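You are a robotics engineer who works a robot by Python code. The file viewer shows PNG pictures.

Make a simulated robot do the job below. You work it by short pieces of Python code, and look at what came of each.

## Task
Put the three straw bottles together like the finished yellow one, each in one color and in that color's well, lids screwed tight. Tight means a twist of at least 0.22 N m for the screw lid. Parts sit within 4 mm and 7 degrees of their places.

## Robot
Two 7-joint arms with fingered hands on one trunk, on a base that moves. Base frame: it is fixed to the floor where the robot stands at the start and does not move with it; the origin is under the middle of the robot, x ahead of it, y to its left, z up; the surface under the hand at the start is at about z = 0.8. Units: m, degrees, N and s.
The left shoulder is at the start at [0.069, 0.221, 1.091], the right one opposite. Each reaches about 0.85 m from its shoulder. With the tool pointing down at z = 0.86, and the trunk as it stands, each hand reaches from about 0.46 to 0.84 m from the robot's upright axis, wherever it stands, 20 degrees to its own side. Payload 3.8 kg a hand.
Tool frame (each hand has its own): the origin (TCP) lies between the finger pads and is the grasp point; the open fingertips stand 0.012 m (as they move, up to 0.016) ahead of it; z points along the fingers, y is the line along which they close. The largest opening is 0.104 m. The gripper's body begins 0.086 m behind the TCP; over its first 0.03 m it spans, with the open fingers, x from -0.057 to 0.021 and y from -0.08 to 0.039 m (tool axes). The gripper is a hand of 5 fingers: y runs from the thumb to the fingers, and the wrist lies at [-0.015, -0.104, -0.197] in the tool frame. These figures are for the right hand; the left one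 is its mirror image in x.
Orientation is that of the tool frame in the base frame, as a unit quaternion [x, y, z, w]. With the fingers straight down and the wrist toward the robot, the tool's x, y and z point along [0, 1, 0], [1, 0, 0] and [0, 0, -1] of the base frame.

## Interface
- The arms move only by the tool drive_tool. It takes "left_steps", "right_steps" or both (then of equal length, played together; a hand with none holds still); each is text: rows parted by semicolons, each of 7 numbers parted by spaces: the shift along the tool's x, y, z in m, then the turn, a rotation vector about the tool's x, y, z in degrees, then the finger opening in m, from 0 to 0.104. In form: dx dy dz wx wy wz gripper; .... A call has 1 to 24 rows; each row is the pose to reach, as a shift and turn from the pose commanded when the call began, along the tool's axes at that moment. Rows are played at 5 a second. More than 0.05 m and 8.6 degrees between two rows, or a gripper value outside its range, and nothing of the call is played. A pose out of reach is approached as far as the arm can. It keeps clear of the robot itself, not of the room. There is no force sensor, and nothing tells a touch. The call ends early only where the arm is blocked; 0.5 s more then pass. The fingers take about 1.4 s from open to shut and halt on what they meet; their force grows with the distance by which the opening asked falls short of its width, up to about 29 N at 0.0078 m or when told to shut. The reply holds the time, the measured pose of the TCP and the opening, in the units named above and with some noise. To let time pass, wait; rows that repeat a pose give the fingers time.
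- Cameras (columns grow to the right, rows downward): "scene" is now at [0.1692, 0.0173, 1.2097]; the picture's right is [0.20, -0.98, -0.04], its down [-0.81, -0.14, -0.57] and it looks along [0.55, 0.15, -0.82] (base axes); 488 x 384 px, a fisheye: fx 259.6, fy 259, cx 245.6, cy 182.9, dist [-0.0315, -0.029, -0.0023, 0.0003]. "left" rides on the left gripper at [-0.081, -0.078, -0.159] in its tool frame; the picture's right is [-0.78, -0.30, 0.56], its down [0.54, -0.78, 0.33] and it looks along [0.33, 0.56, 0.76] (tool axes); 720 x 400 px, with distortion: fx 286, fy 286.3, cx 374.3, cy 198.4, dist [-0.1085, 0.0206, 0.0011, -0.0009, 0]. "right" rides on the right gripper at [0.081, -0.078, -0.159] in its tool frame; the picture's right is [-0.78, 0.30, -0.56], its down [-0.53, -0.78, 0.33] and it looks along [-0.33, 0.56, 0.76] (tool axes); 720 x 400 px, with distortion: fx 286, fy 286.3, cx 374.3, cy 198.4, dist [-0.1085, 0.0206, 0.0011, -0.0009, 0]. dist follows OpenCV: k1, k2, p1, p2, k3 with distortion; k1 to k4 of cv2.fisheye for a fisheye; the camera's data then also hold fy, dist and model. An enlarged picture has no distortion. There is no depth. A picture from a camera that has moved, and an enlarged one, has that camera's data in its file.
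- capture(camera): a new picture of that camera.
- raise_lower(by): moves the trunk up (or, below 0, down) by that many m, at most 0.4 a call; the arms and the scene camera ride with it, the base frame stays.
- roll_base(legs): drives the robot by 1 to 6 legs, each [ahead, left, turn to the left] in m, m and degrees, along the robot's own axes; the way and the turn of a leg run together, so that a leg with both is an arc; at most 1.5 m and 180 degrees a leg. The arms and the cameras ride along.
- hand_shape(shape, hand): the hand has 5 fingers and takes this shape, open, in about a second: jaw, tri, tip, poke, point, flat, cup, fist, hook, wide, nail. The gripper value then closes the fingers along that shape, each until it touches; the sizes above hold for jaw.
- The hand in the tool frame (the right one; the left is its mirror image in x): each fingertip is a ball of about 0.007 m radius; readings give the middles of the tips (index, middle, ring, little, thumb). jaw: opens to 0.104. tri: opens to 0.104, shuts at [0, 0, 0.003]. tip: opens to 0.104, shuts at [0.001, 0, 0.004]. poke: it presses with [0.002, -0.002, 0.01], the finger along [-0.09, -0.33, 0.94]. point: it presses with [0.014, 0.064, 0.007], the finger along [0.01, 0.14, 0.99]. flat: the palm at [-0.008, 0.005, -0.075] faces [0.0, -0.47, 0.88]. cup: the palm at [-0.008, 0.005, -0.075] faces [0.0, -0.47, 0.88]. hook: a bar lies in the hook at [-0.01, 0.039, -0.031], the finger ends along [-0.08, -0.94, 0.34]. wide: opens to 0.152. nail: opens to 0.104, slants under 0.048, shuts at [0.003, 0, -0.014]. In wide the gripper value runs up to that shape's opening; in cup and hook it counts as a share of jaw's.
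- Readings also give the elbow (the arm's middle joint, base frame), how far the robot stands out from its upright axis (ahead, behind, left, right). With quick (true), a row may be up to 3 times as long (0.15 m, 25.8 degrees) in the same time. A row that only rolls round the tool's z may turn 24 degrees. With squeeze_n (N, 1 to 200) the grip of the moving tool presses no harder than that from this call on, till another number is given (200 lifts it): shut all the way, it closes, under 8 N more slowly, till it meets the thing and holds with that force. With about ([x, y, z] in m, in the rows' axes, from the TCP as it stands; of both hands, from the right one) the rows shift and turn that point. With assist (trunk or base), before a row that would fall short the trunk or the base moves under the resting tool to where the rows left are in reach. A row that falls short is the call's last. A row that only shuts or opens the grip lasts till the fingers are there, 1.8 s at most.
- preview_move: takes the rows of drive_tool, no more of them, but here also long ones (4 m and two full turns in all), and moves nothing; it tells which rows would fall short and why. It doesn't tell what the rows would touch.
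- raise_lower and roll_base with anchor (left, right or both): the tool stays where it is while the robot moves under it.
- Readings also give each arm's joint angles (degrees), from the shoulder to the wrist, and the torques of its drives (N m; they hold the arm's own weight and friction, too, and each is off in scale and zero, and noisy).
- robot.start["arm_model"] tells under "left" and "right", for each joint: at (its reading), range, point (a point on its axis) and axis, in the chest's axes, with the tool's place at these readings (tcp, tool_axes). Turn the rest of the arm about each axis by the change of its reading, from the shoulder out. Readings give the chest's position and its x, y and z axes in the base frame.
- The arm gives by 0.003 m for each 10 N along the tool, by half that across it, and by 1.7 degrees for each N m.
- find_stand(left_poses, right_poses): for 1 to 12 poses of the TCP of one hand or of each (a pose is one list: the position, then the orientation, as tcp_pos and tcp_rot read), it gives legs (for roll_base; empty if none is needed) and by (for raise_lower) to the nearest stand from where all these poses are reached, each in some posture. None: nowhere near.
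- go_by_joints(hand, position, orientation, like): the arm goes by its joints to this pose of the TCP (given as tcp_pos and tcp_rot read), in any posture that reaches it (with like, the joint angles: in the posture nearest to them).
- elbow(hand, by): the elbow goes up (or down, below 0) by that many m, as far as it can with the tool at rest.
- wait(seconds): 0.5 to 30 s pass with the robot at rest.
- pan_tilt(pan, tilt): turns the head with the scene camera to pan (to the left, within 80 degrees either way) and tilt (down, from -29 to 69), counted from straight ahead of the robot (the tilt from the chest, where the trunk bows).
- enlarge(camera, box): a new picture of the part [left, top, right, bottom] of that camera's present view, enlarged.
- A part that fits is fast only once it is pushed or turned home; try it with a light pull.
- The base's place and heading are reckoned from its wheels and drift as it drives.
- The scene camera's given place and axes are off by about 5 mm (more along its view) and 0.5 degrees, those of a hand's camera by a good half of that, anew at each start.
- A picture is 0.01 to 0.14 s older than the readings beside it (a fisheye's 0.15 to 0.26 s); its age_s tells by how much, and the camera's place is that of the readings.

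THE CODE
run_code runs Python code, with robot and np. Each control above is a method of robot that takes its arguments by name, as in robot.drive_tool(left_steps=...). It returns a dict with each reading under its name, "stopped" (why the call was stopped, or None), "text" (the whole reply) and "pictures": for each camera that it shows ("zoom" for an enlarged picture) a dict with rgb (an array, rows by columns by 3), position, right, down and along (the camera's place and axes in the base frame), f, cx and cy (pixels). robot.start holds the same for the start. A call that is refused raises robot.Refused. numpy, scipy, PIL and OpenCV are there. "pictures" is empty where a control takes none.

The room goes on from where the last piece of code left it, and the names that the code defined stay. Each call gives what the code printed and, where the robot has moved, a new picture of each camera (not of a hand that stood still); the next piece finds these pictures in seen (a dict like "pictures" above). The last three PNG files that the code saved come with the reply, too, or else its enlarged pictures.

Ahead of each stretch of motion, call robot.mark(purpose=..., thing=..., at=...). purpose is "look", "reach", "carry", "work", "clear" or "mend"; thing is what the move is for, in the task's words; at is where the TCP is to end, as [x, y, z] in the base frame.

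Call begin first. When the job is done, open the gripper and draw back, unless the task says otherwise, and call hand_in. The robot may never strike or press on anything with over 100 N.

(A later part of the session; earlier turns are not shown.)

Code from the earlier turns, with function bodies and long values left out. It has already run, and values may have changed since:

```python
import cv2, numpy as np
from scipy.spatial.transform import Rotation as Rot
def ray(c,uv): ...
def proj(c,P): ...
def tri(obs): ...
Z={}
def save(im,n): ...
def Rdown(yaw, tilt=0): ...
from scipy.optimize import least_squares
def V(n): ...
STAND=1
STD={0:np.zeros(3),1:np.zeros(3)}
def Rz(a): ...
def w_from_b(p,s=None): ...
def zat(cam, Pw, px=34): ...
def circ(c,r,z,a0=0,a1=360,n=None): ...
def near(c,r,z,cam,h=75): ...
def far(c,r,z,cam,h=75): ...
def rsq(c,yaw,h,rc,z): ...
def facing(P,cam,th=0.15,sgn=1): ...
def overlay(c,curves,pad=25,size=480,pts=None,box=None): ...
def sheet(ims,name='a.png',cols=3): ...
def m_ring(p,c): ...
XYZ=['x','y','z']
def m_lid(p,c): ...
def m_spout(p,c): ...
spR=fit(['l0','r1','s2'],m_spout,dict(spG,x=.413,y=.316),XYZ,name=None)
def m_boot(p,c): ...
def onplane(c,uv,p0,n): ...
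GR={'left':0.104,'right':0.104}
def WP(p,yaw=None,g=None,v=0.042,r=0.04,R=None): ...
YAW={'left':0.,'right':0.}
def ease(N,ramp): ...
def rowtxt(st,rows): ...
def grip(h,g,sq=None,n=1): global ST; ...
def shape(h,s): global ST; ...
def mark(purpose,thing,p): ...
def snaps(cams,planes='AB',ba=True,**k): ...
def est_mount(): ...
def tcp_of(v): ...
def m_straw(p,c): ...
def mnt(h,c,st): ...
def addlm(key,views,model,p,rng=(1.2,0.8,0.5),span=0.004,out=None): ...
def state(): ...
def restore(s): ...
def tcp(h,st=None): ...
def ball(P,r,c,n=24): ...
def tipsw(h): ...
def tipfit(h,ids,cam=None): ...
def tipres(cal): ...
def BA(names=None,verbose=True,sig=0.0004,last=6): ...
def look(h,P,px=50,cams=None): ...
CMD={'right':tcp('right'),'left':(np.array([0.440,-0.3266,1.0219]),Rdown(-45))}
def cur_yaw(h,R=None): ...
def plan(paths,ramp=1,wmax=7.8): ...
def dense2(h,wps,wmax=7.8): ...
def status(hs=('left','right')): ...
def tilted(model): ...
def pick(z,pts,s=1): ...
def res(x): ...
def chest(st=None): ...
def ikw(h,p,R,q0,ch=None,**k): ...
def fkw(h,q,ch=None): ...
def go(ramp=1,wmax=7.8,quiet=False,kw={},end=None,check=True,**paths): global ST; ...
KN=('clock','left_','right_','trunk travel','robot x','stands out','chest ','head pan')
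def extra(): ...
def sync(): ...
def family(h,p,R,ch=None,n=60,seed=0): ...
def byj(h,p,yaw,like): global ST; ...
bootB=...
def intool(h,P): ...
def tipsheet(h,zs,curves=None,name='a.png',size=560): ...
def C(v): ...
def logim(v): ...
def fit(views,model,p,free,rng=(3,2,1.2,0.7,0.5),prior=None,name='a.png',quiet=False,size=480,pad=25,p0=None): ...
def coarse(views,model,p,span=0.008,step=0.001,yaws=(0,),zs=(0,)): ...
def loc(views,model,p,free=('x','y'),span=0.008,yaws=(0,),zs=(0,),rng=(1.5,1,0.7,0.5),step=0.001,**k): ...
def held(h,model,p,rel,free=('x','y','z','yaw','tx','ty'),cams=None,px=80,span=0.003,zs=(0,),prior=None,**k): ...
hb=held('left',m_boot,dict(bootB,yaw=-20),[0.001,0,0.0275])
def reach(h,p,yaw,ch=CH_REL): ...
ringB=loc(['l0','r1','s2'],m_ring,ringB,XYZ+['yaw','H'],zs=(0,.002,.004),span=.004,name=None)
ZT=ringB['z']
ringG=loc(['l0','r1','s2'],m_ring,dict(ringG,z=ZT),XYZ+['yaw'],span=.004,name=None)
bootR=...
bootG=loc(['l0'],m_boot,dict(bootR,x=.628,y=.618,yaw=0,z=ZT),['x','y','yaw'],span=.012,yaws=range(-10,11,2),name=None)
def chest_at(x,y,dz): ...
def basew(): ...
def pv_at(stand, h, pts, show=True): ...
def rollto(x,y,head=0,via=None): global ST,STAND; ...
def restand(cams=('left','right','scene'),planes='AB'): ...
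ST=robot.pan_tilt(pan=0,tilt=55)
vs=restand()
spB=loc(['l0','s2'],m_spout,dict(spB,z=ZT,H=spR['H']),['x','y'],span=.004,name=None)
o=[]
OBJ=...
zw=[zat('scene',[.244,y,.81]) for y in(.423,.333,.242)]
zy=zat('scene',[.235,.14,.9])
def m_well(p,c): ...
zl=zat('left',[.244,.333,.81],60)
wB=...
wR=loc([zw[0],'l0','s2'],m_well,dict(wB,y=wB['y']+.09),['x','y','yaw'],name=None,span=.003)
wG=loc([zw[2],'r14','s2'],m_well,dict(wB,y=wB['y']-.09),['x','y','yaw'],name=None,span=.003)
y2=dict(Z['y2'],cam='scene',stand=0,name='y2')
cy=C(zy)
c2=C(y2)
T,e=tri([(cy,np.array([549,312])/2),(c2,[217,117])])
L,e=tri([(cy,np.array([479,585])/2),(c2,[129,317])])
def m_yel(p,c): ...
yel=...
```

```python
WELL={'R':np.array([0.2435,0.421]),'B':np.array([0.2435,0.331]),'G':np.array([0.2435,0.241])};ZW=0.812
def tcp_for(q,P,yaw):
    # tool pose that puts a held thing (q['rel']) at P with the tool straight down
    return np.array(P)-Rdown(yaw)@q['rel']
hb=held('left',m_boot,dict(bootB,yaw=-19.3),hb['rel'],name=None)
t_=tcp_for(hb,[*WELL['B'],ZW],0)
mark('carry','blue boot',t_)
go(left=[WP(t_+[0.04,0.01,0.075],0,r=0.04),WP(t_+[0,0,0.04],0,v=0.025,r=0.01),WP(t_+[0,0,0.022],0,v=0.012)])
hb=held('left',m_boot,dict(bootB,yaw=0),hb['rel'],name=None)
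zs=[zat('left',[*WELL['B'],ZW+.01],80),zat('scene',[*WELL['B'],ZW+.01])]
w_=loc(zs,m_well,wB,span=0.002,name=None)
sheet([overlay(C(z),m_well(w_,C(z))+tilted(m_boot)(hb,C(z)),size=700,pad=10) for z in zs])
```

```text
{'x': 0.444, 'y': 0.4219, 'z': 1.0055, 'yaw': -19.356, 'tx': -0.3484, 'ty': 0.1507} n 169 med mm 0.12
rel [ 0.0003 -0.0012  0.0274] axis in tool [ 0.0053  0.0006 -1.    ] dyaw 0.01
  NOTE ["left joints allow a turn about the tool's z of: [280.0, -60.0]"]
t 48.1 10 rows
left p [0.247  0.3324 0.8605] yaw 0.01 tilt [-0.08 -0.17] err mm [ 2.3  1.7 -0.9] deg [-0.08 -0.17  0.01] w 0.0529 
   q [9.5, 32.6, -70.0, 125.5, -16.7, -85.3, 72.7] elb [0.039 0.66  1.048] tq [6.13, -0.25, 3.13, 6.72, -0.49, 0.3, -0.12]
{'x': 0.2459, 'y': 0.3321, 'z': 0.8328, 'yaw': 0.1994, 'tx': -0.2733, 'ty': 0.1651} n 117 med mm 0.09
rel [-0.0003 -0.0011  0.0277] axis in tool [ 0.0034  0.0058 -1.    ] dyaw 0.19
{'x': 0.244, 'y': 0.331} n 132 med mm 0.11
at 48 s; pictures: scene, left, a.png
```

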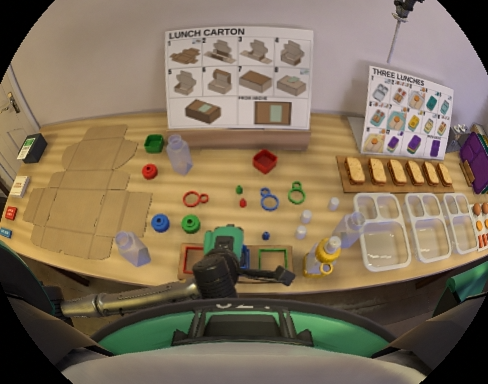

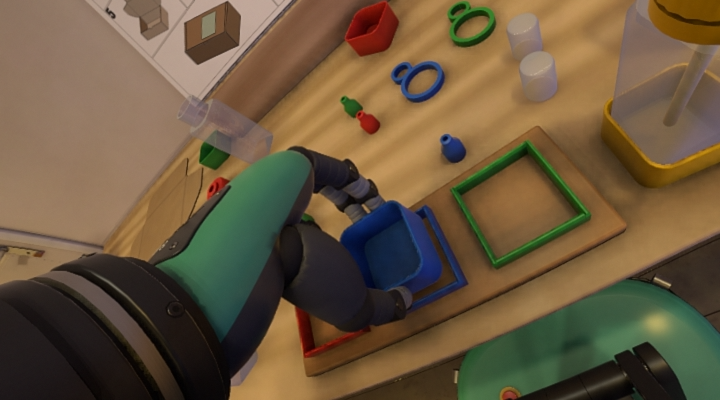

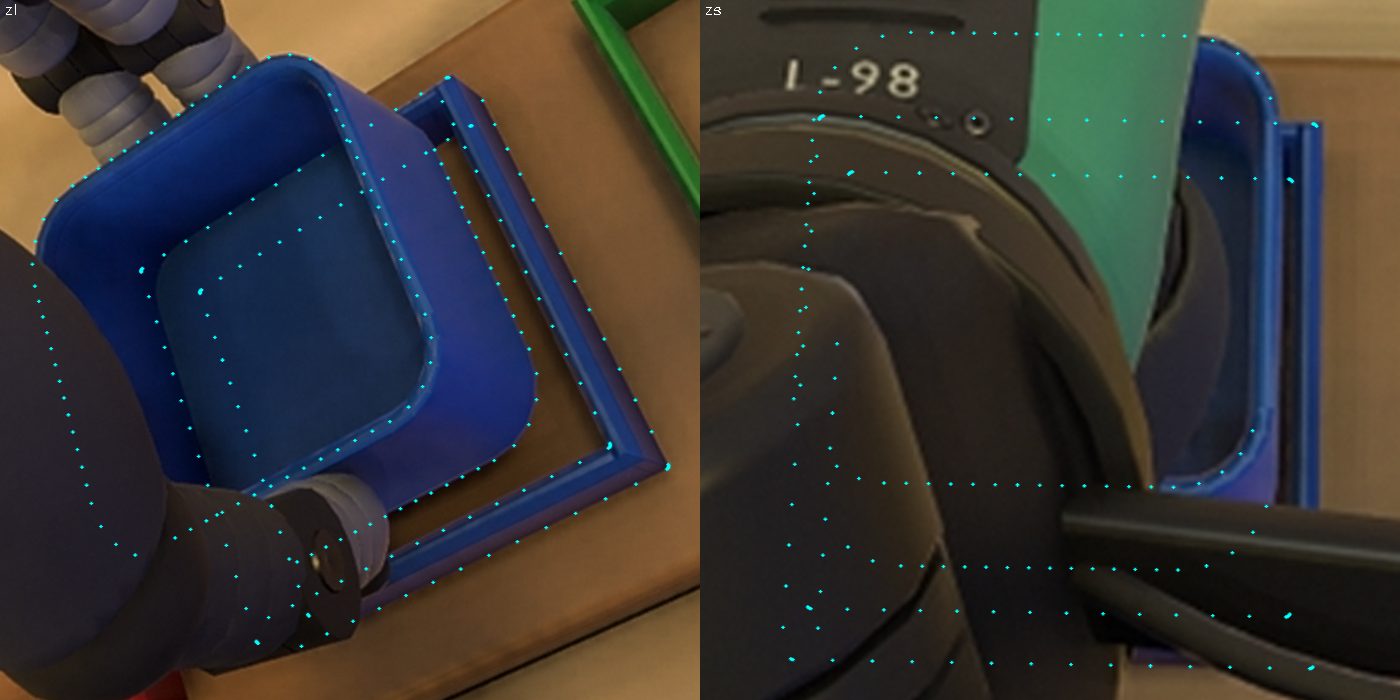

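```python
zy1=zat('left',[.235,.137,.85],95);save(zy1['rgb'],'b.png')
wG2=loc([zat('left',[*WELL['G'],ZW+.01],70),zw[2],'s2'],m_well,wG,XYZ+['H','h','hi'],span=0.002,name='c.png')
def nudge(h,d,v=0.01,lat=0.4,dyaw=0,**k):
    # relative move: the sideways part is done in the first share of the descent
    p,R=CMD[h];d=np.array(d,float);R2=Rz(np.radians(dyaw))@R;y=cur_yaw(h)+dyaw
    go(**{h:[WP(p+[d[0],d[1],d[2]*lat],y,R=R2,v=v,r=0.002),WP(p+d,y,R=R2,v=v)]},**k)
nudge('left',[WELL['B'][0]+0.0003-hb['x'],WELL['B'][1]-hb['y'],0.8265-hb['z']],v=0.004)
hb=held('left',m_boot,dict(bootB,yaw=0),hb['rel'],name=None)
```

```text
{'x': 0.244, 'y': 0.2412, 'z': 0.8123, 'H': 0.0131, 'h': 0.0337, 'hi': 0.0297} n 354 med mm 0.13
  NOTE ["left joints allow a turn about the tool's z of: [280.0, -60.0]"]
t 49.2 3 rows
left p [0.2433 0.3279 0.8528] yaw 0.06 tilt [-0.13 -0.16] err mm [ 0.7 -1.7 -2.3] deg [-0.13 -0.16  0.06] w 0.0535 
   q [8.9, 32.1, -70.5, 124.5, -17.7, -84.7, 73.2] elb [0.037 0.657 1.046] tq [6.48, -0.99, 2.74, 6.52, -0.56, 0.38, -0.1]
{'x': 0.2417, 'y': 0.3265, 'z': 0.8254, 'yaw': 0.3, 'tx': -0.6166, 'ty': -0.1917} n 112 med mm 0.08
rel [-0.0014 -0.0017  0.0274] axis in tool [ 0.0085 -0.0005 -1.    ] dyaw 0.24
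at 49 s; pictures: scene, left, b.png, c.png
```

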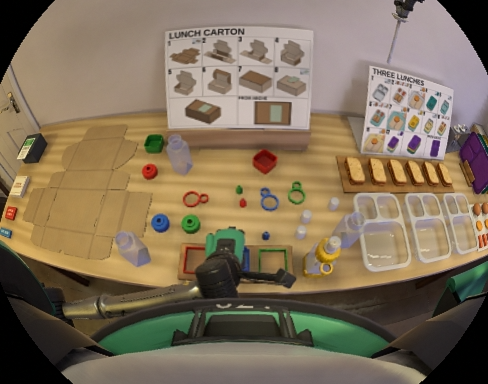

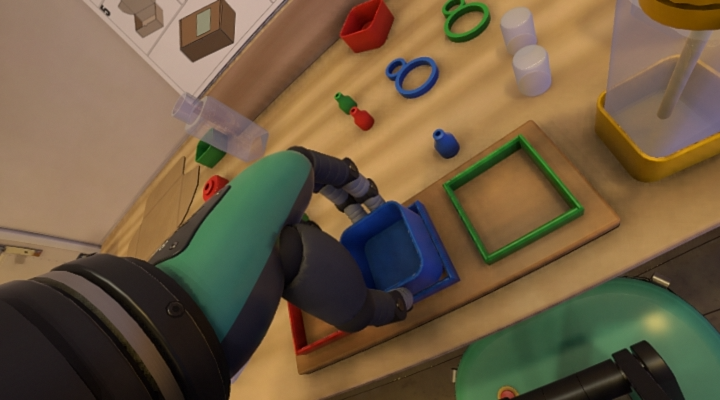

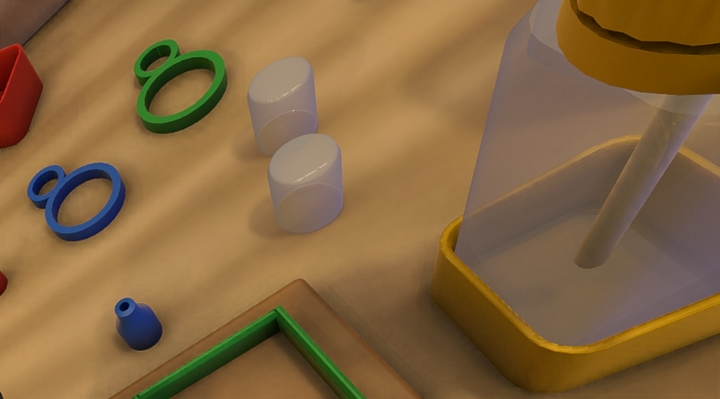

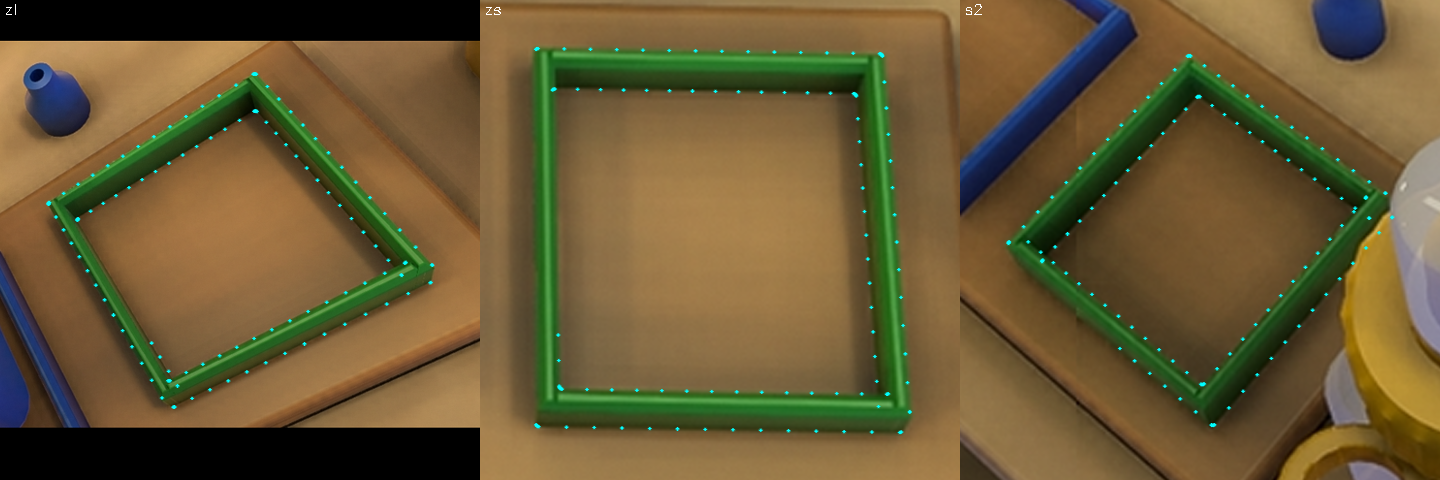

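```python
print(ST['left_tcp_pos'],ST['left_fingertips'],ST['chest position'])
def small(h,d,n=2,hold=1,dyaw=0,g=None,kw={},drot=None):
    global ST
    p,R=CMD[h];d=np.array(d,float);rv=np.radians([0,0,dyaw]) if drot is None else np.radians(drot)
    g=GR[h] if g is None else g
    rows=[(p+d*t,Rot.from_rotvec(rv*t).as_matrix()@R,g) for t in list(np.arange(1,n+1)/n)+[1]*hold]
    ST=robot.drive_tool(**{h+'_steps':rowtxt(CMD[h],rows)},**kw);CMD[h]=rows[-1][:2];GR[h]=g;extra()
    if ST['stopped']:print('STOPPED',ST['stopped'])
    print('t',ST['clock'],'read',w_from_b(ST[h+'_tcp_pos']));status([h])
small('left',[0.001,0.003,0.0015],n=2,hold=1)
hb=held('left',m_boot,dict(bootB,yaw=0),hb['rel'],name=None);print(ST['left_fingertips'],ST['chest position'])
```

```text
[0.2439, 0.3354, 0.8535] [[-0.0094, 0.0335, 0.0039], [0.0093, 0.0343, 0.0039], [0.0244, -0.0048, -0.0635], [0.0369, -0.0058, -0.069], [0.0, -0.0349, 0.0028]] [-0.042, 0.3064, 1.3044]
  NOTE ["left joints allow a turn about the tool's z of: [280.0, -60.0]"]
t 50.3 read [0.2453 0.3314 0.8549]
left p [0.2453 0.332  0.856 ] yaw -0.03 tilt [-0.19 -0.16] err mm [ 1.8 -0.6 -0.7] deg [-0.19 -0.16 -0.03] w 0.0533 
   q [10.1, 32.8, -71.1, 124.8, -16.8, -84.9, 73.8] elb [0.045 0.66  1.047] tq [6.55, -0.37, 3.11, 6.24, -0.59, 0.26, -0.1]
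{'x': 0.2438, 'y': 0.3312, 'z': 0.8284, 'yaw': -0.4728, 'tx': 0.0293, 'ty': -0.6153} n 106 med mm 0.11
rel [-0.0007 -0.0016  0.0275] axis in tool [-0.0038 -0.008  -1.    ] dyaw -0.44
[[-0.0082, 0.0341, 0.0038], [0.0091, 0.0338, 0.0054], [0.0248, -0.0052, -0.0629], [0.0367, -0.006, -0.0682], [0.0, -0.0349, 0.0028]] [-0.042, 0.3064, 1.3046]
at 50 s; pictures: scene, 474_zoom.png, 476_zoom.png
```

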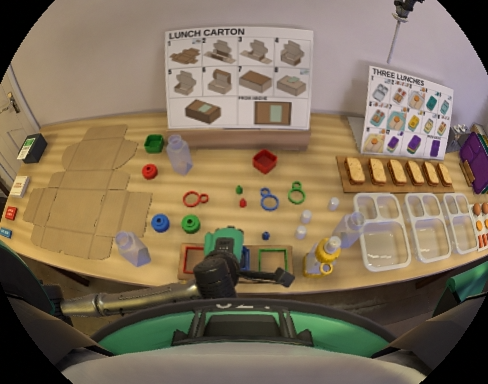

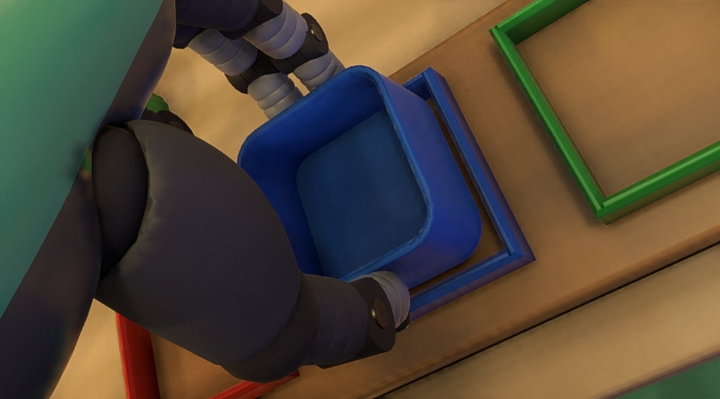

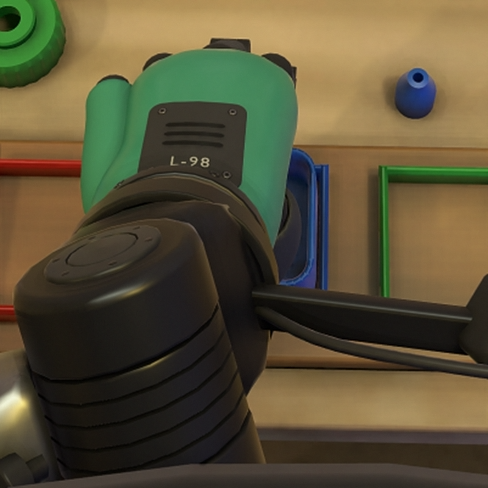

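```python
small('left',[0,0,-0.0148],n=4,hold=0)
hb=held('left',m_boot,dict(bootB,yaw=0),hb['rel']);print(ST['left_fingertips'])
```

```text
NOTE ["left joints allow a turn about the tool's z of: [280.0, -60.0]"]
t 51.6 read [0.2451 0.3308 0.8405]
left p [0.245  0.3301 0.8419] yaw -0.00 tilt [-0.15 -0.15] err mm [ 1.4 -2.5  0.1] deg [-0.15 -0.15 -0.  ] w 0.0527 
   q [9.5, 32.6, -71.4, 122.4, -17.7, -82.7, 74.7] elb [0.039 0.659 1.046] tq [6.29, 0.3, 3.06, 6.79, -0.54, 0.18, -0.13]
{'x': 0.2439, 'y': 0.3305, 'z': 0.8144, 'yaw': 0.08, 'tx': -0.4539, 'ty': 0.4565} n 107 med mm 0.08
rel [ 0.0004 -0.0012  0.0275] axis in tool [ 0.0054  0.0106 -0.9999] dyaw 0.08
[[-0.0082, 0.0341, 0.0038], [0.0094, 0.0339, 0.003], [0.0248, -0.0042, -0.0634], [0.0356, -0.0064, -0.0699], [0.0, -0.0342, 0.0029]]
at 52 s; pictures: scene, left, a.png
```

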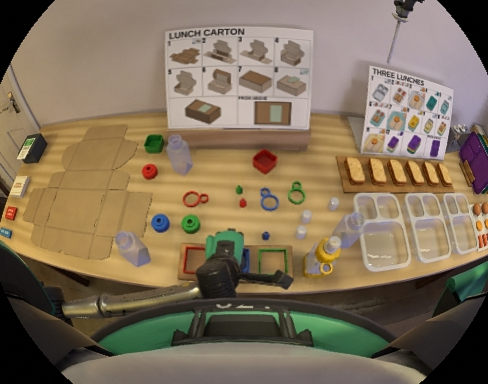

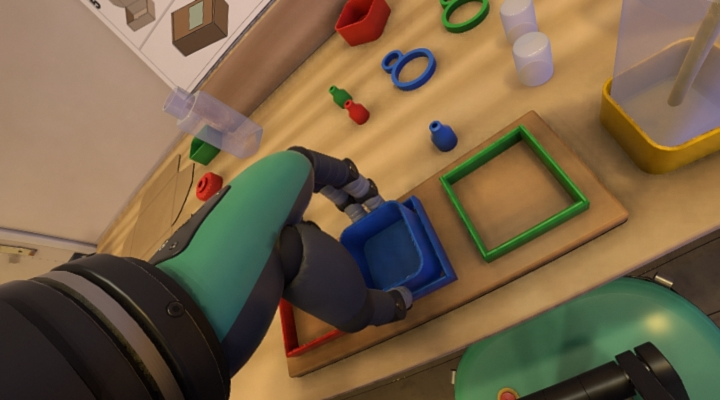

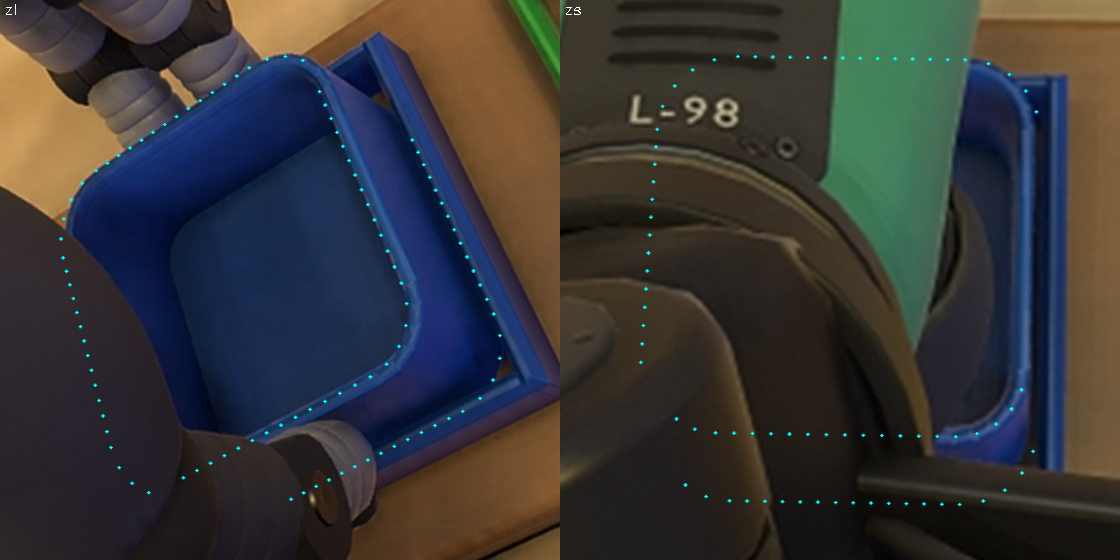

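```python
def go(ramp=1,wmax=7.8,quiet=False,kw={},end=None,check=True,pre=None,hold=0,**paths):
    # pre: {hand: grip} one opening row first; end: one closing row last; hold: rows at the last pose
    global ST
    g0=dict(GR)
    if pre:GR.update(pre)
    try:
        o=plan(paths,ramp,wmax)
        if check:
            k={}
            for h,(st,rows) in o.items():
                idx=np.unique(np.linspace(0,len(rows)-1,min(24,len(rows))).round().astype(int));k[h+'_steps']=rowtxt(st,[rows[i] for i in idx])
            t=robot.preview_move(**k)['text']
            if 'fall short' in t: raise RuntimeError('not moved: '+t)
    except Exception:
        GR.update(g0);raise
    for h in o:
        L=o[h][1];l=L[-1]
        if pre:L.insert(0,(CMD[h][0],CMD[h][1],GR[h],YAW[h]))
        L+= [l]*hold
        if end is not None:
            e=end.get(h) if isinstance(end,dict) else end
            L.append((l[0],l[1],l[2] if e is None else e,l[3]))
    N=len(next(iter(o.values()))[1]);nc=int(np.ceil(N/24));cuts=np.linspace(0,N,nc+1).round().astype(int);bad=False
    for a,b in zip(cuts[:-1],cuts[1:]):
        ST=robot.drive_tool(**{h+'_steps':rowtxt(CMD[h],o[h][1][a:b]) for h in o},**kw)
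        for h in o: CMD[h]=o[h][1][b-1][:2];GR[h]=o[h][1][b-1][2];YAW[h]=o[h][1][b-1][3]
        ex=extra()
        if ST['stopped'] or 'out of reach' in ST['text']:
            bad=True
            for h in o:CMD[h]=tcp(h)
            break
    if not quiet or bad:
        print('t',ST['clock'],N,'rows');status(list(o))
    if bad: raise RuntimeError('move ended early: %s %s'%(ST['stopped'],ex))
def extra():
    ex=[l.replace(" joints allow a turn about the tool's z of",' turn') for l in ST['text'].split('\n') if not l.startswith(KN)]
    if ex:print('  NOTE',ex)
    return ex
bootG=loc([zat('scene',[.625,.617,.82]),'l0'],m_boot,dict(bootG,z=ZT),['x','y','yaw'],span=.003,name='a.png')
pg=np.array([bootG['x'],bootG['y']]);yg=bootG['yaw']
mark('clear','blue boot',CMD['left'][0]+[0,0,0.04])
small('left',[0,0.0005,-0.0012],n=1,hold=0)
p=CMD['left'][0].copy()
mark('reach','green boot',[*pg,0.865])
go(pre={'left':0.078},left=[WP(p+[0,0,0.05],0,v=0.03,r=0.025),WP([0.36,0.45,0.97],0,r=0.06),WP([0.57,0.62,0.97],yg,r=0.06),WP([*pg,0.90],yg,v=0.035,r=0.02),WP([*pg,0.865],yg,v=0.02)])
bootG=loc([zat('left',[*pg,.82],70),zat('scene',[*pg,.82])],m_boot,bootG,['x','y','yaw'],span=.003,name=None)
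bB=loc([zat('scene',[*WELL['B'],.83]),],m_boot,dict(bootG,x=.2437,y=.331,z=ZW,yaw=0),['x','y','yaw'],span=.003,name=None)
sheet(bootG['_ims']+bB['_ims'])
```

```text
{'x': 0.6252, 'y': 0.6175, 'yaw': -1.4854} n 169 med mm 0.15
  NOTE ['left turn: [280.0, -60.0]']
t 52.3 read [0.2462 0.3315 0.8407]
left p [0.245  0.331  0.8417] yaw -0.07 tilt [-0.14 -0.24] err mm [ 1.5 -2.1  1.1] deg [-0.14 -0.24 -0.07] w 0.0535 
   q [9.4, 32.7, -71.4, 122.4, -17.7, -82.5, 74.8] elb [0.039 0.661 1.046] tq [5.12, 1.37, 2.64, 5.69, -0.53, 0.11, -0.15]
  NOTE ['left turn: [20.0, -60.0]']
t 57.3 19 rows
left p [0.6243 0.6147 0.8643] yaw -1.78 tilt [-0.04 -0.14] err mm [-0.9 -2.8 -0.7] deg [-0.04 -0.14 -0.3 ] w 0.0802 
   q [47.9, 27.6, -42.4, 47.7, 43.4, -43.3, 6.6] elb [0.2   0.645 1.137] tq [21.86, 3.67, 4.36, 4.72, -0.15, 0.93, -0.05]
{'x': 0.625, 'y': 0.6162, 'yaw': -1.5138} n 168 med mm 0.14
{'x': 0.2456, 'y': 0.3341, 'yaw': 0.1334} n 68 med mm 0.15
at 57 s; pictures: scene, left, a.png
```

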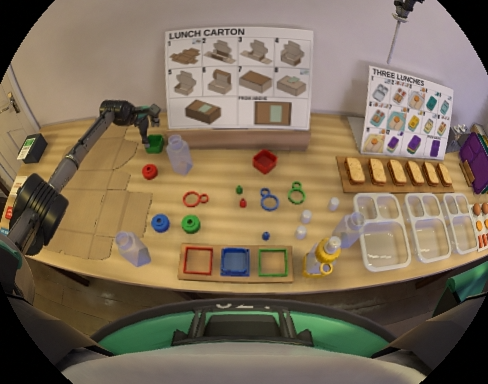

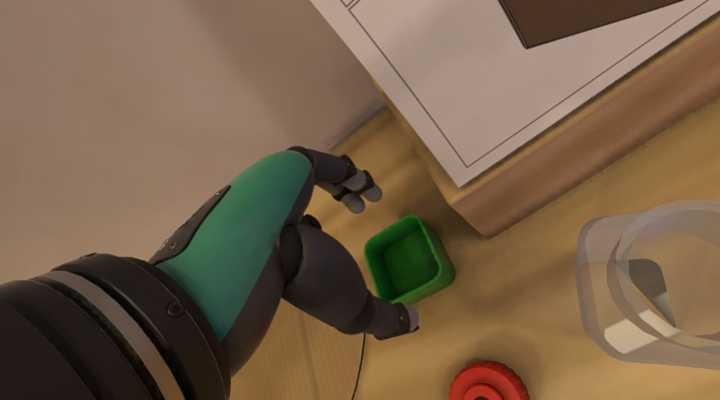

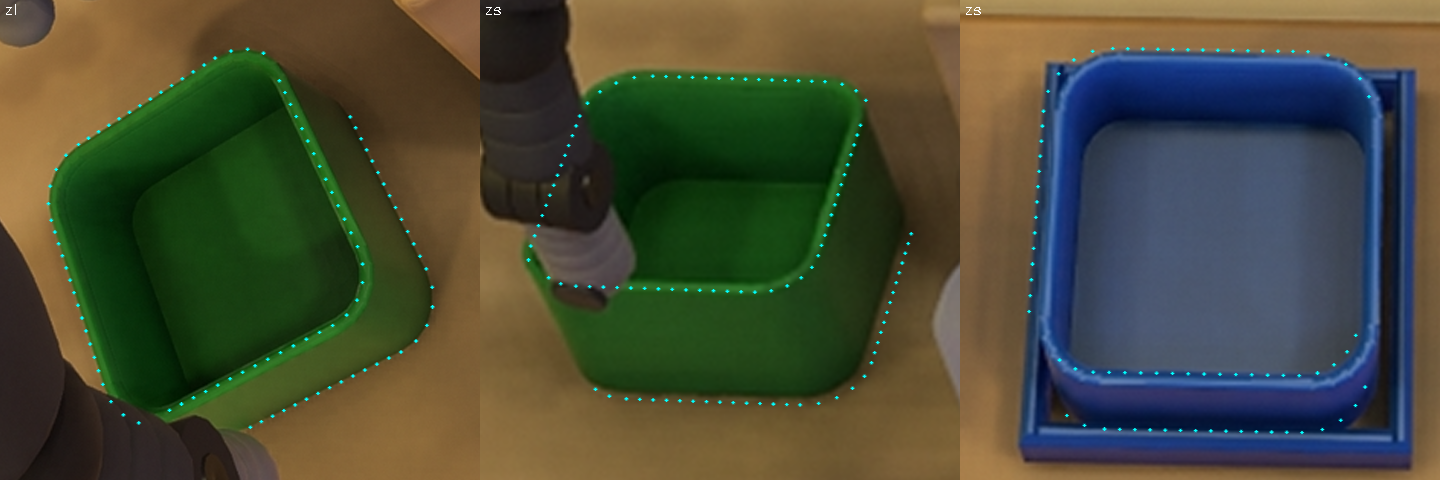

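```python
def err(h): return tcp(h)[0]-CMD[h][0]
pg=np.array([bootG['x'],bootG['y']]);yg=bootG['yaw'];e=err('left')
mark('reach','green boot',[*pg,0.829])
go(left=[WP(np.r_[pg,0.8295]-e*0.6,yg,v=0.014)],end=0.052)
rel0=intool('left',[*pg,ZT]);rel0[1]=-0.001;print(rel0,ST['left_fingertips'])
t_=tcp_for(dict(rel=rel0),[*WELL['G'],ZW],0)-[0.0012,-0.001,0]
mark('carry','green boot',t_)
go(left=[WP([*pg,0.90],yg,v=0.03,r=0.03),WP([0.57,0.63,0.985],yg,r=0.05),WP([0.40,0.46,0.985],0,r=0.08),WP(t_+[0.02,0.02,0.07],0,r=0.04),WP(t_+[0,0,0.035],0,v=0.025,r=0.01),WP(t_+[0,0,0.019],0,v=0.01)])
hb=held('left',m_boot,dict(bootG,yaw=0),rel0,name=None)
zs=[zat('left',[*WELL['G'],ZW+.01],80),zat('scene',[*WELL['G'],ZW+.01])]
w_=loc(zs,m_well,wG2,span=0.002,name=None)
sheet([overlay(C(z),m_well(w_,C(z))+tilted(m_boot)(hb,C(z)),size=700,pad=10) for z in zs])
```

```text
NOTE ['left turn: [0.0, -50.0]']
t 59.5 5 rows
left p [0.6264 0.6168 0.8293] yaw -1.71 tilt [ 0.02 -0.17] err mm [ 0.9 -1.1 -0.6] deg [ 0.02 -0.17 -0.19] w 0.0519 
   q [49.3, 22.6, -42.2, 36.0, 45.7, -36.9, 0.2] elb [0.214 0.622 1.134] tq [23.63, 2.63, 3.49, 4.69, -0.05, 0.9, -0.12]
[-0.0006 -0.001   0.0279] [[-0.009, 0.0329, 0.0043], [0.0092, 0.0331, 0.0028], [0.0249, -0.007, -0.0583], [0.0361, -0.0084, -0.0656], [-0.0003, -0.033, 0.0027]]
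  NOTE ['left turn: [270.0, -50.0]']
t 64.2 21 rows
left p [0.2437 0.2415 0.8579] yaw -0.31 tilt [ 0.08 -0.07] err mm [ 0.4 -1.1 -1. ] deg [ 0.08 -0.07 -0.31] w 0.0528 
   q [17.3, 16.2, -79.0, 112.7, -17.3, -91.8, 76.7] elb [0.078 0.582 1.028] tq [7.21, -4.13, 2.55, 6.57, -0.65, 0.33, -0.02]
{'x': 0.2415, 'y': 0.241, 'z': 0.8297, 'yaw': 0.3786, 'tx': -0.3755, 'ty': 0.621} n 106 med mm 0.08
rel [-0.0005 -0.0023  0.0282] axis in tool [ 0.0079  0.0119 -0.9999] dyaw 0.68
{'x': 0.2433, 'y': 0.2393} n 146 med mm 0.13
at 64 s; pictures: scene, left, a.png
```

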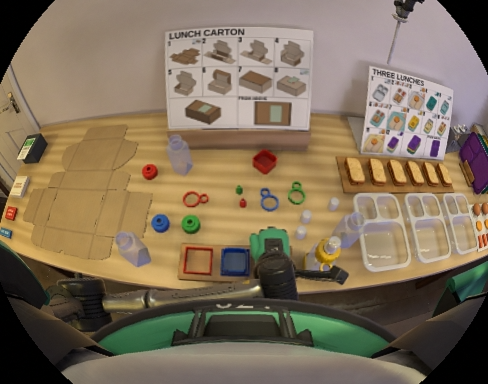

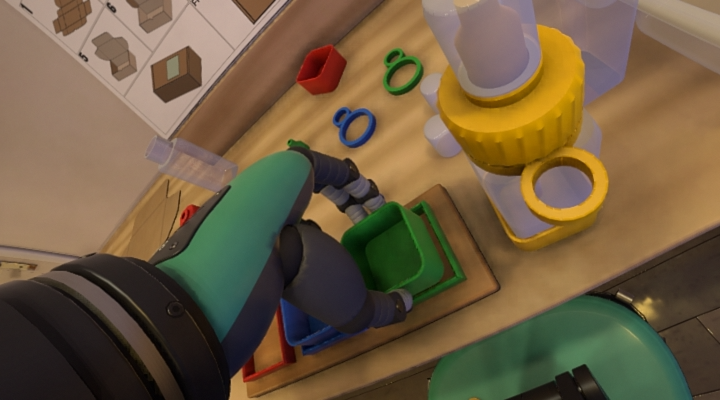

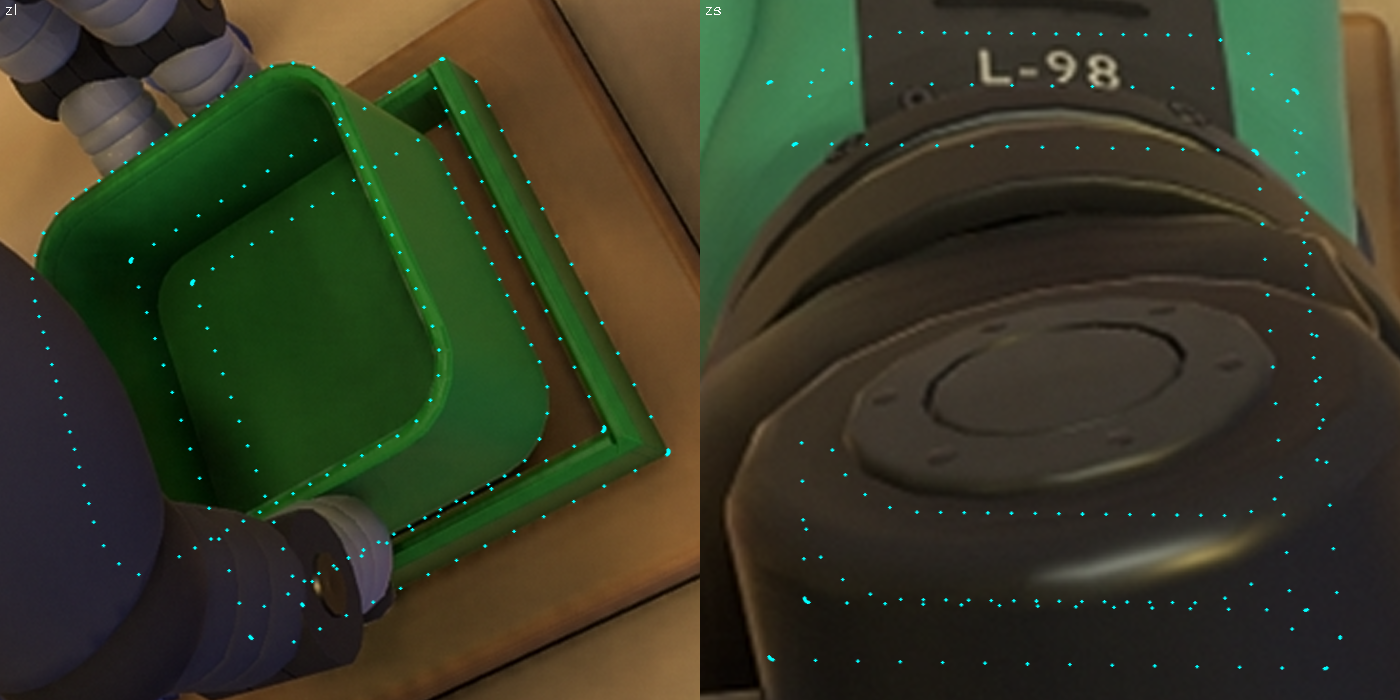

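```python
def pnp(cam,objs,show=True,px=None,name='b.png'):
    # objs: list of (model,params); fits the camera's own small pose error against things that stand still
    obs=[];ims=[]
    for model,p in objs:
        P=np.array([p['x'],p['y'],p['z']+p.get('H',0)]);z=zat(cam,P,px or 45)
        q=loc([z],model,p,span=0.004,name=None,quiet=True,size=300);ims+=q['_ims'];c=C(z)
        obs.append((P,ray(c,proj(c,[q['x'],q['y'],P[2]]))));print(np.round([(q['x']-p['x'])*1e3,(q['y']-p['y'])*1e3],1),end=' ')
    o=c['position']
    def res(x):
        R=Rot.from_rotvec(x[3:]*1e-3).as_matrix();r=[]
        for P,d in obs:
            e=P-o-x[:3]*1e-3;d2=R@d;r+=list((e-d2*(e@d2))/0.0003)
        return np.r_[r,x[:3]/1.5,x[3:]/3]
    x=least_squares(res,np.zeros(6)).x;print('\ncam err mm',np.round(x[:3],2),'deg',np.round(np.degrees(x[3:]*1e-3),3))
    if show:sheet(ims,name,cols=5)
    R=Rot.from_rotvec(x[3:]*1e-3).as_matrix()
    return lambda P:o+x[:3]*1e-3+R@(np.array(P)-o)
def m_yel2(p,c):
    xy=np.array([p['x'],p['y']]);z=p['z'];a=p['yaw'];l=xy+.0352*np.array([np.cos(np.radians(a)),np.sin(np.radians(a))])
    return [circ(l,.0094,z),circ(l,.0135,z,a-100,a+100),near(xy,.0138,z+.023,c,70),near(xy,.0228,z+.023,c,80)]
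yel2=dict(x=yel['x'],y=yel['y'],z=ZT+yel['zr'],yaw=yel['yaw'])
f=pnp('left',[(m_ring,ringG),(m_ring,ringB),(m_boot,bootR),(m_yel2,yel2),(m_well,wG2)])
print(f([hb['x'],hb['y'],hb['z']]),f(tcp('left')[0]),w_from_b(ST['left_tcp_pos']),tcp('left')[0])
```

```text
[-0.3 -1.3] [-0.4 -1.3] [-1.  -1.4] [-0.5 -1.7] [-0.6 -1.9] 
cam err mm [0.43 1.64 0.17] deg [ 0.038  0.022 -0.082]
[0.242  0.2427 0.8299] [0.2442 0.2431 0.8581] [0.2442 0.2429 0.857 ] [0.2437 0.2415 0.8579]
at 64 s; pictures: b.png
```

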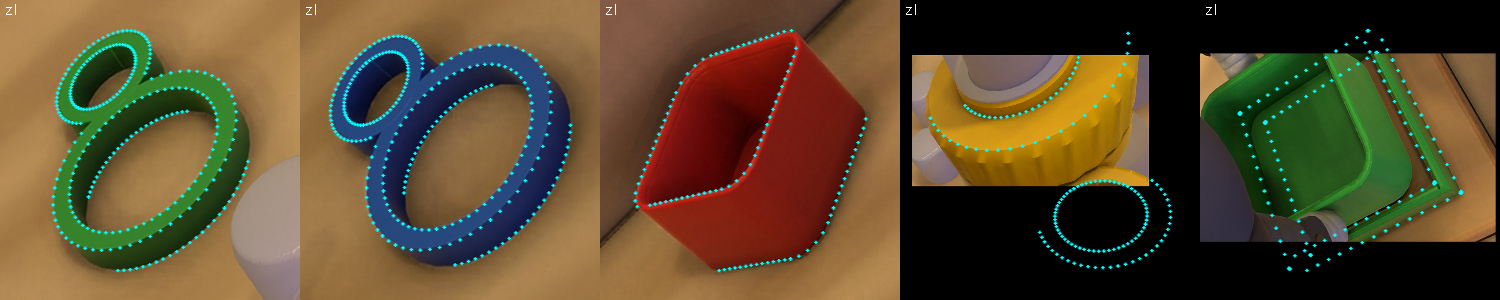

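```python
def insert(h,dxy,dz,first=-0.002,step=0.004,dyaw=0,kw={},hold=0):
    global ST
    p,R=CMD[h];R2=Rz(np.radians(dyaw))@R;n=int(np.ceil(abs(dz-first)/step))
    rows=[(p+[dxy[0],dxy[1],first],R2,GR[h])]+[(p+[dxy[0],dxy[1],first+(dz-first)*t],R2,GR[h]) for t in list(np.arange(1,n+1)/n)+[1]*hold]
    ST=robot.drive_tool(**{h+'_steps':rowtxt(CMD[h],rows)},**kw);CMD[h]=rows[-1][:2];extra()
    if ST['stopped']:print('STOPPED',ST['stopped'])
    print('t',ST['clock'],'read',w_from_b(ST[h+'_tcp_pos']));status([h])
insert('left',[0.0016,-0.001],-0.0165,first=-0.0015,dyaw=-0.3)
hb=held('left',m_boot,dict(bootG,yaw=0),hb['rel'],cams=['left'],name=None)
zs=[zat('left',[*WELL['G'],ZW+.01],80)]
w_=loc(zs,m_well,wG2,span=0.002,name=None)
sheet([overlay(C(z),m_well(w_,C(z))+tilted(m_boot)(hb,C(z)),size=700,pad=10) for z in zs])
```

```text
NOTE ['left turn: [270.0, -50.0]']
t 65.7 read [0.245  0.2415 0.8418]
left p [0.2446 0.2407 0.8422] yaw -0.33 tilt [ 0.08 -0.09] err mm [-0.3 -1.  -0.2] deg [ 0.08 -0.09 -0.03] w 0.054 
   q [16.7, 15.9, -79.3, 109.9, -18.0, -89.4, 77.7] elb [0.074 0.576 1.03 ] tq [7.89, -4.86, 2.7, 6.13, -0.48, 0.22, -0.18]
{'x': 0.2421, 'y': 0.2413, 'z': 0.8139, 'yaw': 0.4959, 'tx': -0.2001, 'ty': -0.0393} n 72 med mm 0.07
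rel [ 0.0006 -0.0025  0.0283] axis in tool [ 0.0048  0.0009 -1.    ] dyaw 0.83
{'x': 0.2433, 'y': 0.2395} n 92 med mm 0.10
at 66 s; pictures: scene, left, a.png
```

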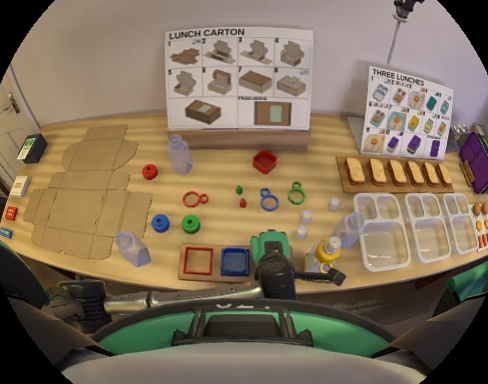

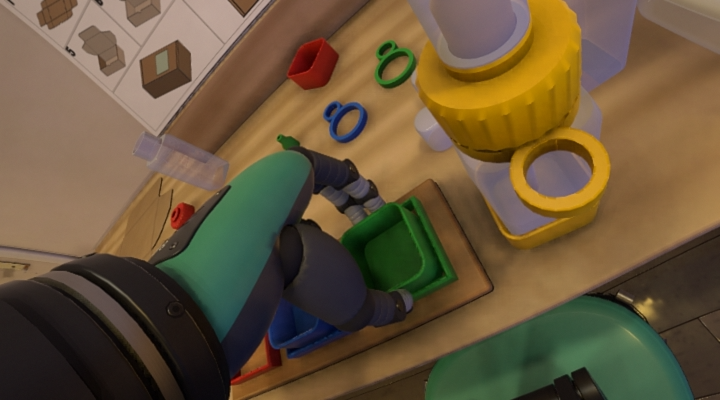

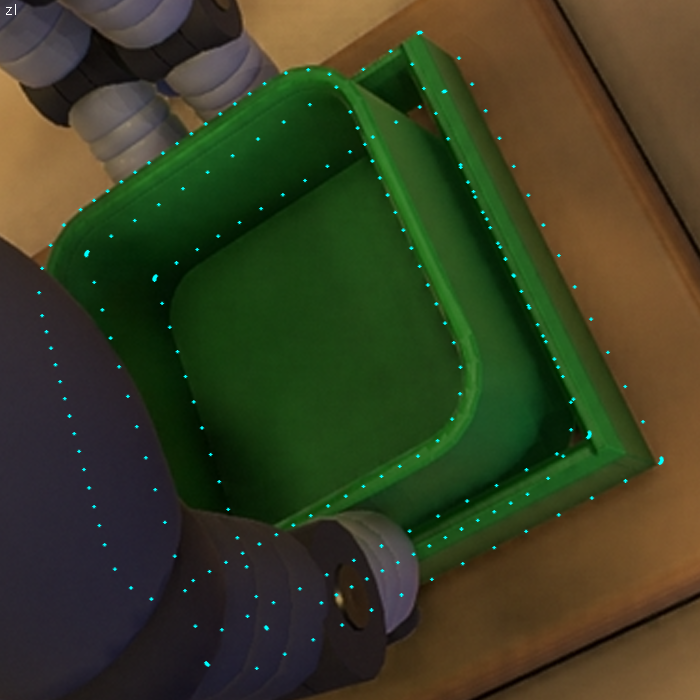

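```python
v=V('r7');c=C(v);p,R=tcp_of(v)
def ontool(uv,x):
    P=onplane(c,np.array(uv)/.5,p+R[:,0]*x,R[:,0]);return np.round(R.T@(P-p),3)
print('ring knuckle',ontool((778,381),-0.018),'idx MCP',ontool((805,272),0.016),'idx PIP',ontool((722,304),0.017),'idx DIP',ontool((686,335),0.017),'thumb DIP',ontool((651,510),0.008))
v=V('l9');c=C(v);p,R=tcp_of(v)
save(cv2.resize(V('s8')['rgb'][0:560,1150:1650],None,fx=1.6,fy=1.6),'a.png')
im=V('s12')['rgb'];save(cv2.resize(im[0:800,600:1400],None,fx=1.2,fy=1.2),'b.png')
save(cv2.resize(V('l9')['rgb'][0:400,400:1100],None,fx=1.5,fy=1.5),'c.png')
```

```text
ring knuckle [-0.018  0.023 -0.038] idx MCP [ 0.016  0.031 -0.082] idx PIP [ 0.017  0.043 -0.034] idx DIP [ 0.017  0.037 -0.009] thumb DIP [ 0.008 -0.042 -0.016]
at 66 s; pictures: a.png, b.png, c.png
```

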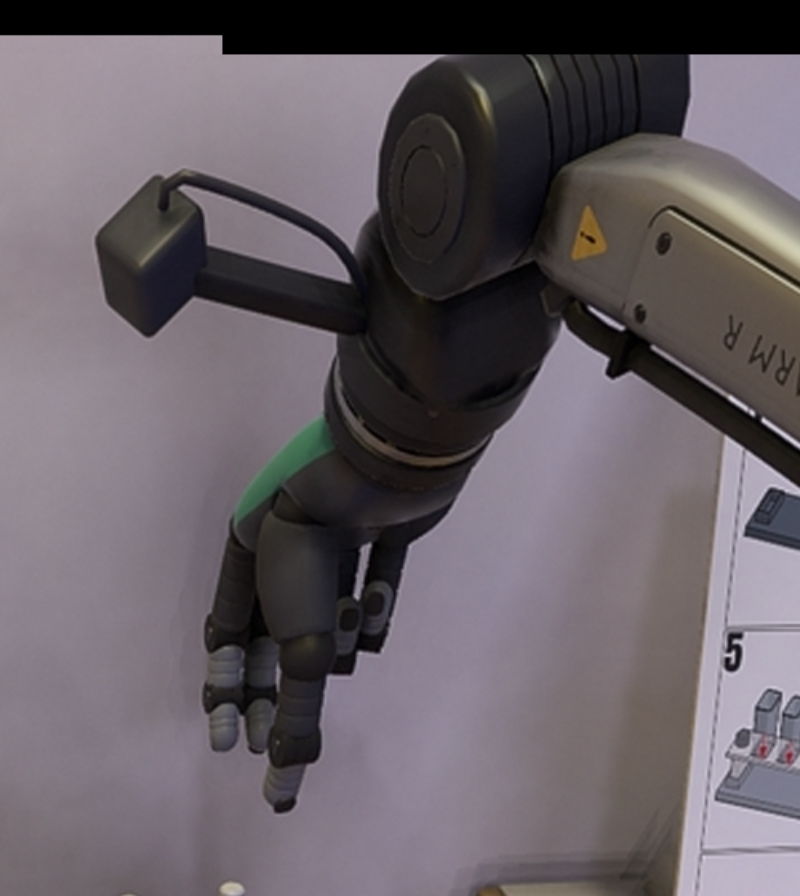

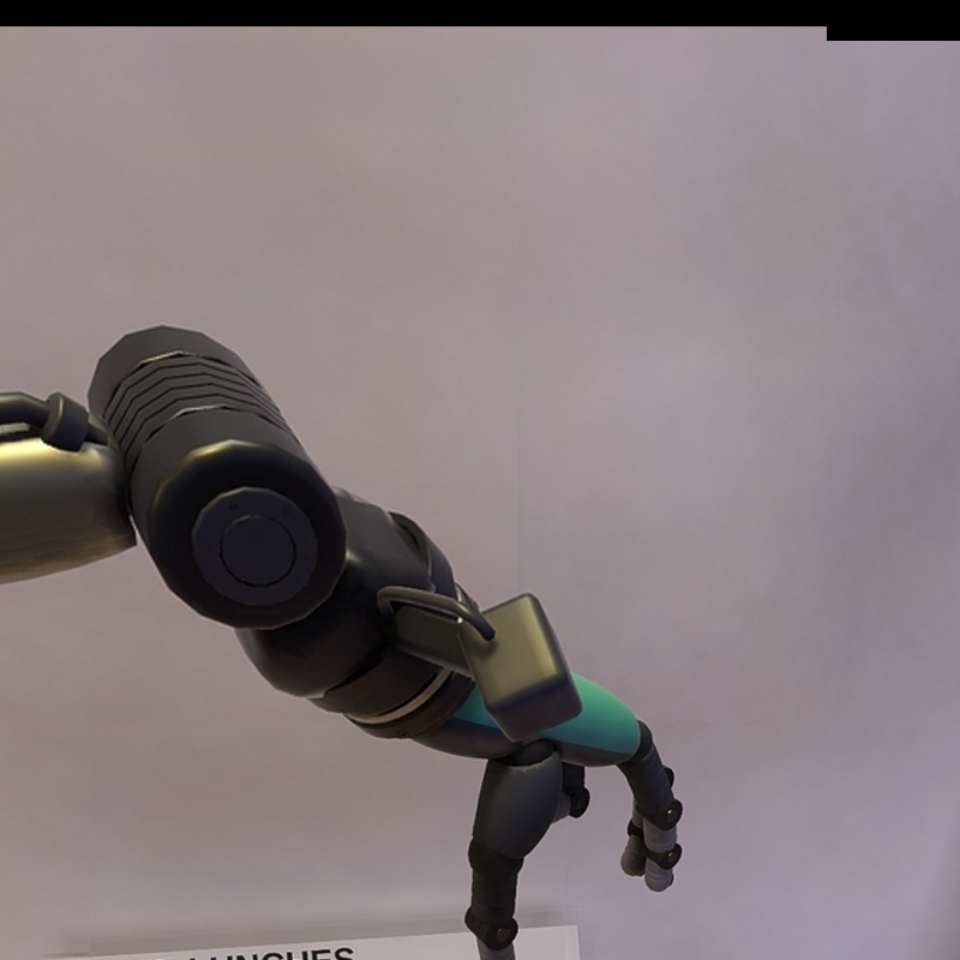

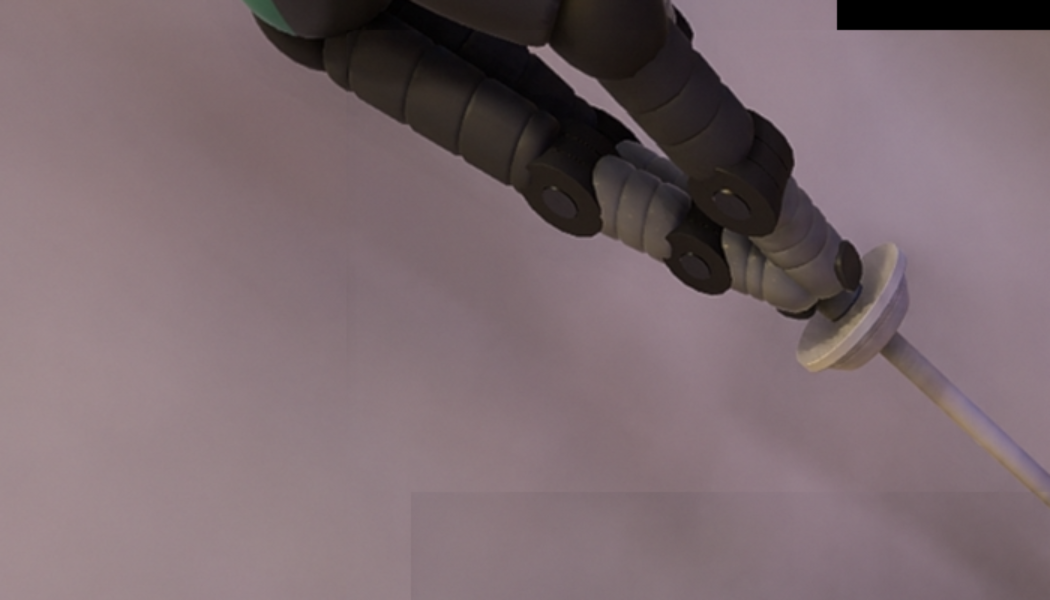

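```python
bootR=loc([zat('scene',[.551,.255,.82]),'l13','r14'],m_boot,dict(bootR,z=ZT),['x','y','yaw'],span=.002,name=None)
yr=bootR['yaw']-90;pr=np.array([bootR['x'],bootR['y']])-0.003*Rdown(yr)[:2,0]
c=C(zat('scene',[.615,.25,.80]));p=CMD['left'][0].copy()
mark('reach','red boot',[*pr,0.86])
go(pre={'left':0.074},left=[WP(p+[0,0.003,0.07],0,v=0.03,r=0.03),WP([0.40,0.27,0.93],-25,r=0.06),WP([pr[0]-0.01,pr[1],0.90],yr,v=0.035,r=0.025),WP([*pr,0.856],yr,v=0.018)])
q=loc([zat('left',[*pr,.82],70)],m_boot,bootR,['x','y','yaw'],span=.003,name=None)
print(intool('left',[q['x'],q['y'],ZT]))
bG=loc([zat('scene',[*WELL['G'],.83])],m_boot,dict(bootG,x=.2437,y=.241,z=ZW,yaw=0),['x','y','yaw'],span=.003,name=None)
sheet(q['_ims']+bG['_ims'])
```

```text
{'x': 0.552, 'y': 0.2545, 'yaw': 47.9157} n 236 med mm 0.16
  NOTE ['left turn: [30.0, -70.0]']
t 69.9 15 rows
left p [0.5506 0.2533 0.8557] yaw -42.07 tilt [-0.01 -0.02] err mm [ 0.6  1.  -0.3] deg [-0.01 -0.02  0.02] w 0.0777 
   q [50.4, 4.0, -62.0, 51.8, 46.4, -44.2, -3.3] elb [0.225 0.523 1.122] tq [21.19, -2.63, 4.22, 5.42, -0.09, 0.96, -0.04]
{'x': 0.5517, 'y': 0.2538, 'yaw': 47.6052} n 97 med mm 0.10
[0.0011 0.0004 0.0544]
{'x': 0.2453, 'y': 0.243, 'yaw': 0.5345} n 71 med mm 0.16
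at 70 s; pictures: scene, left, a.png
```

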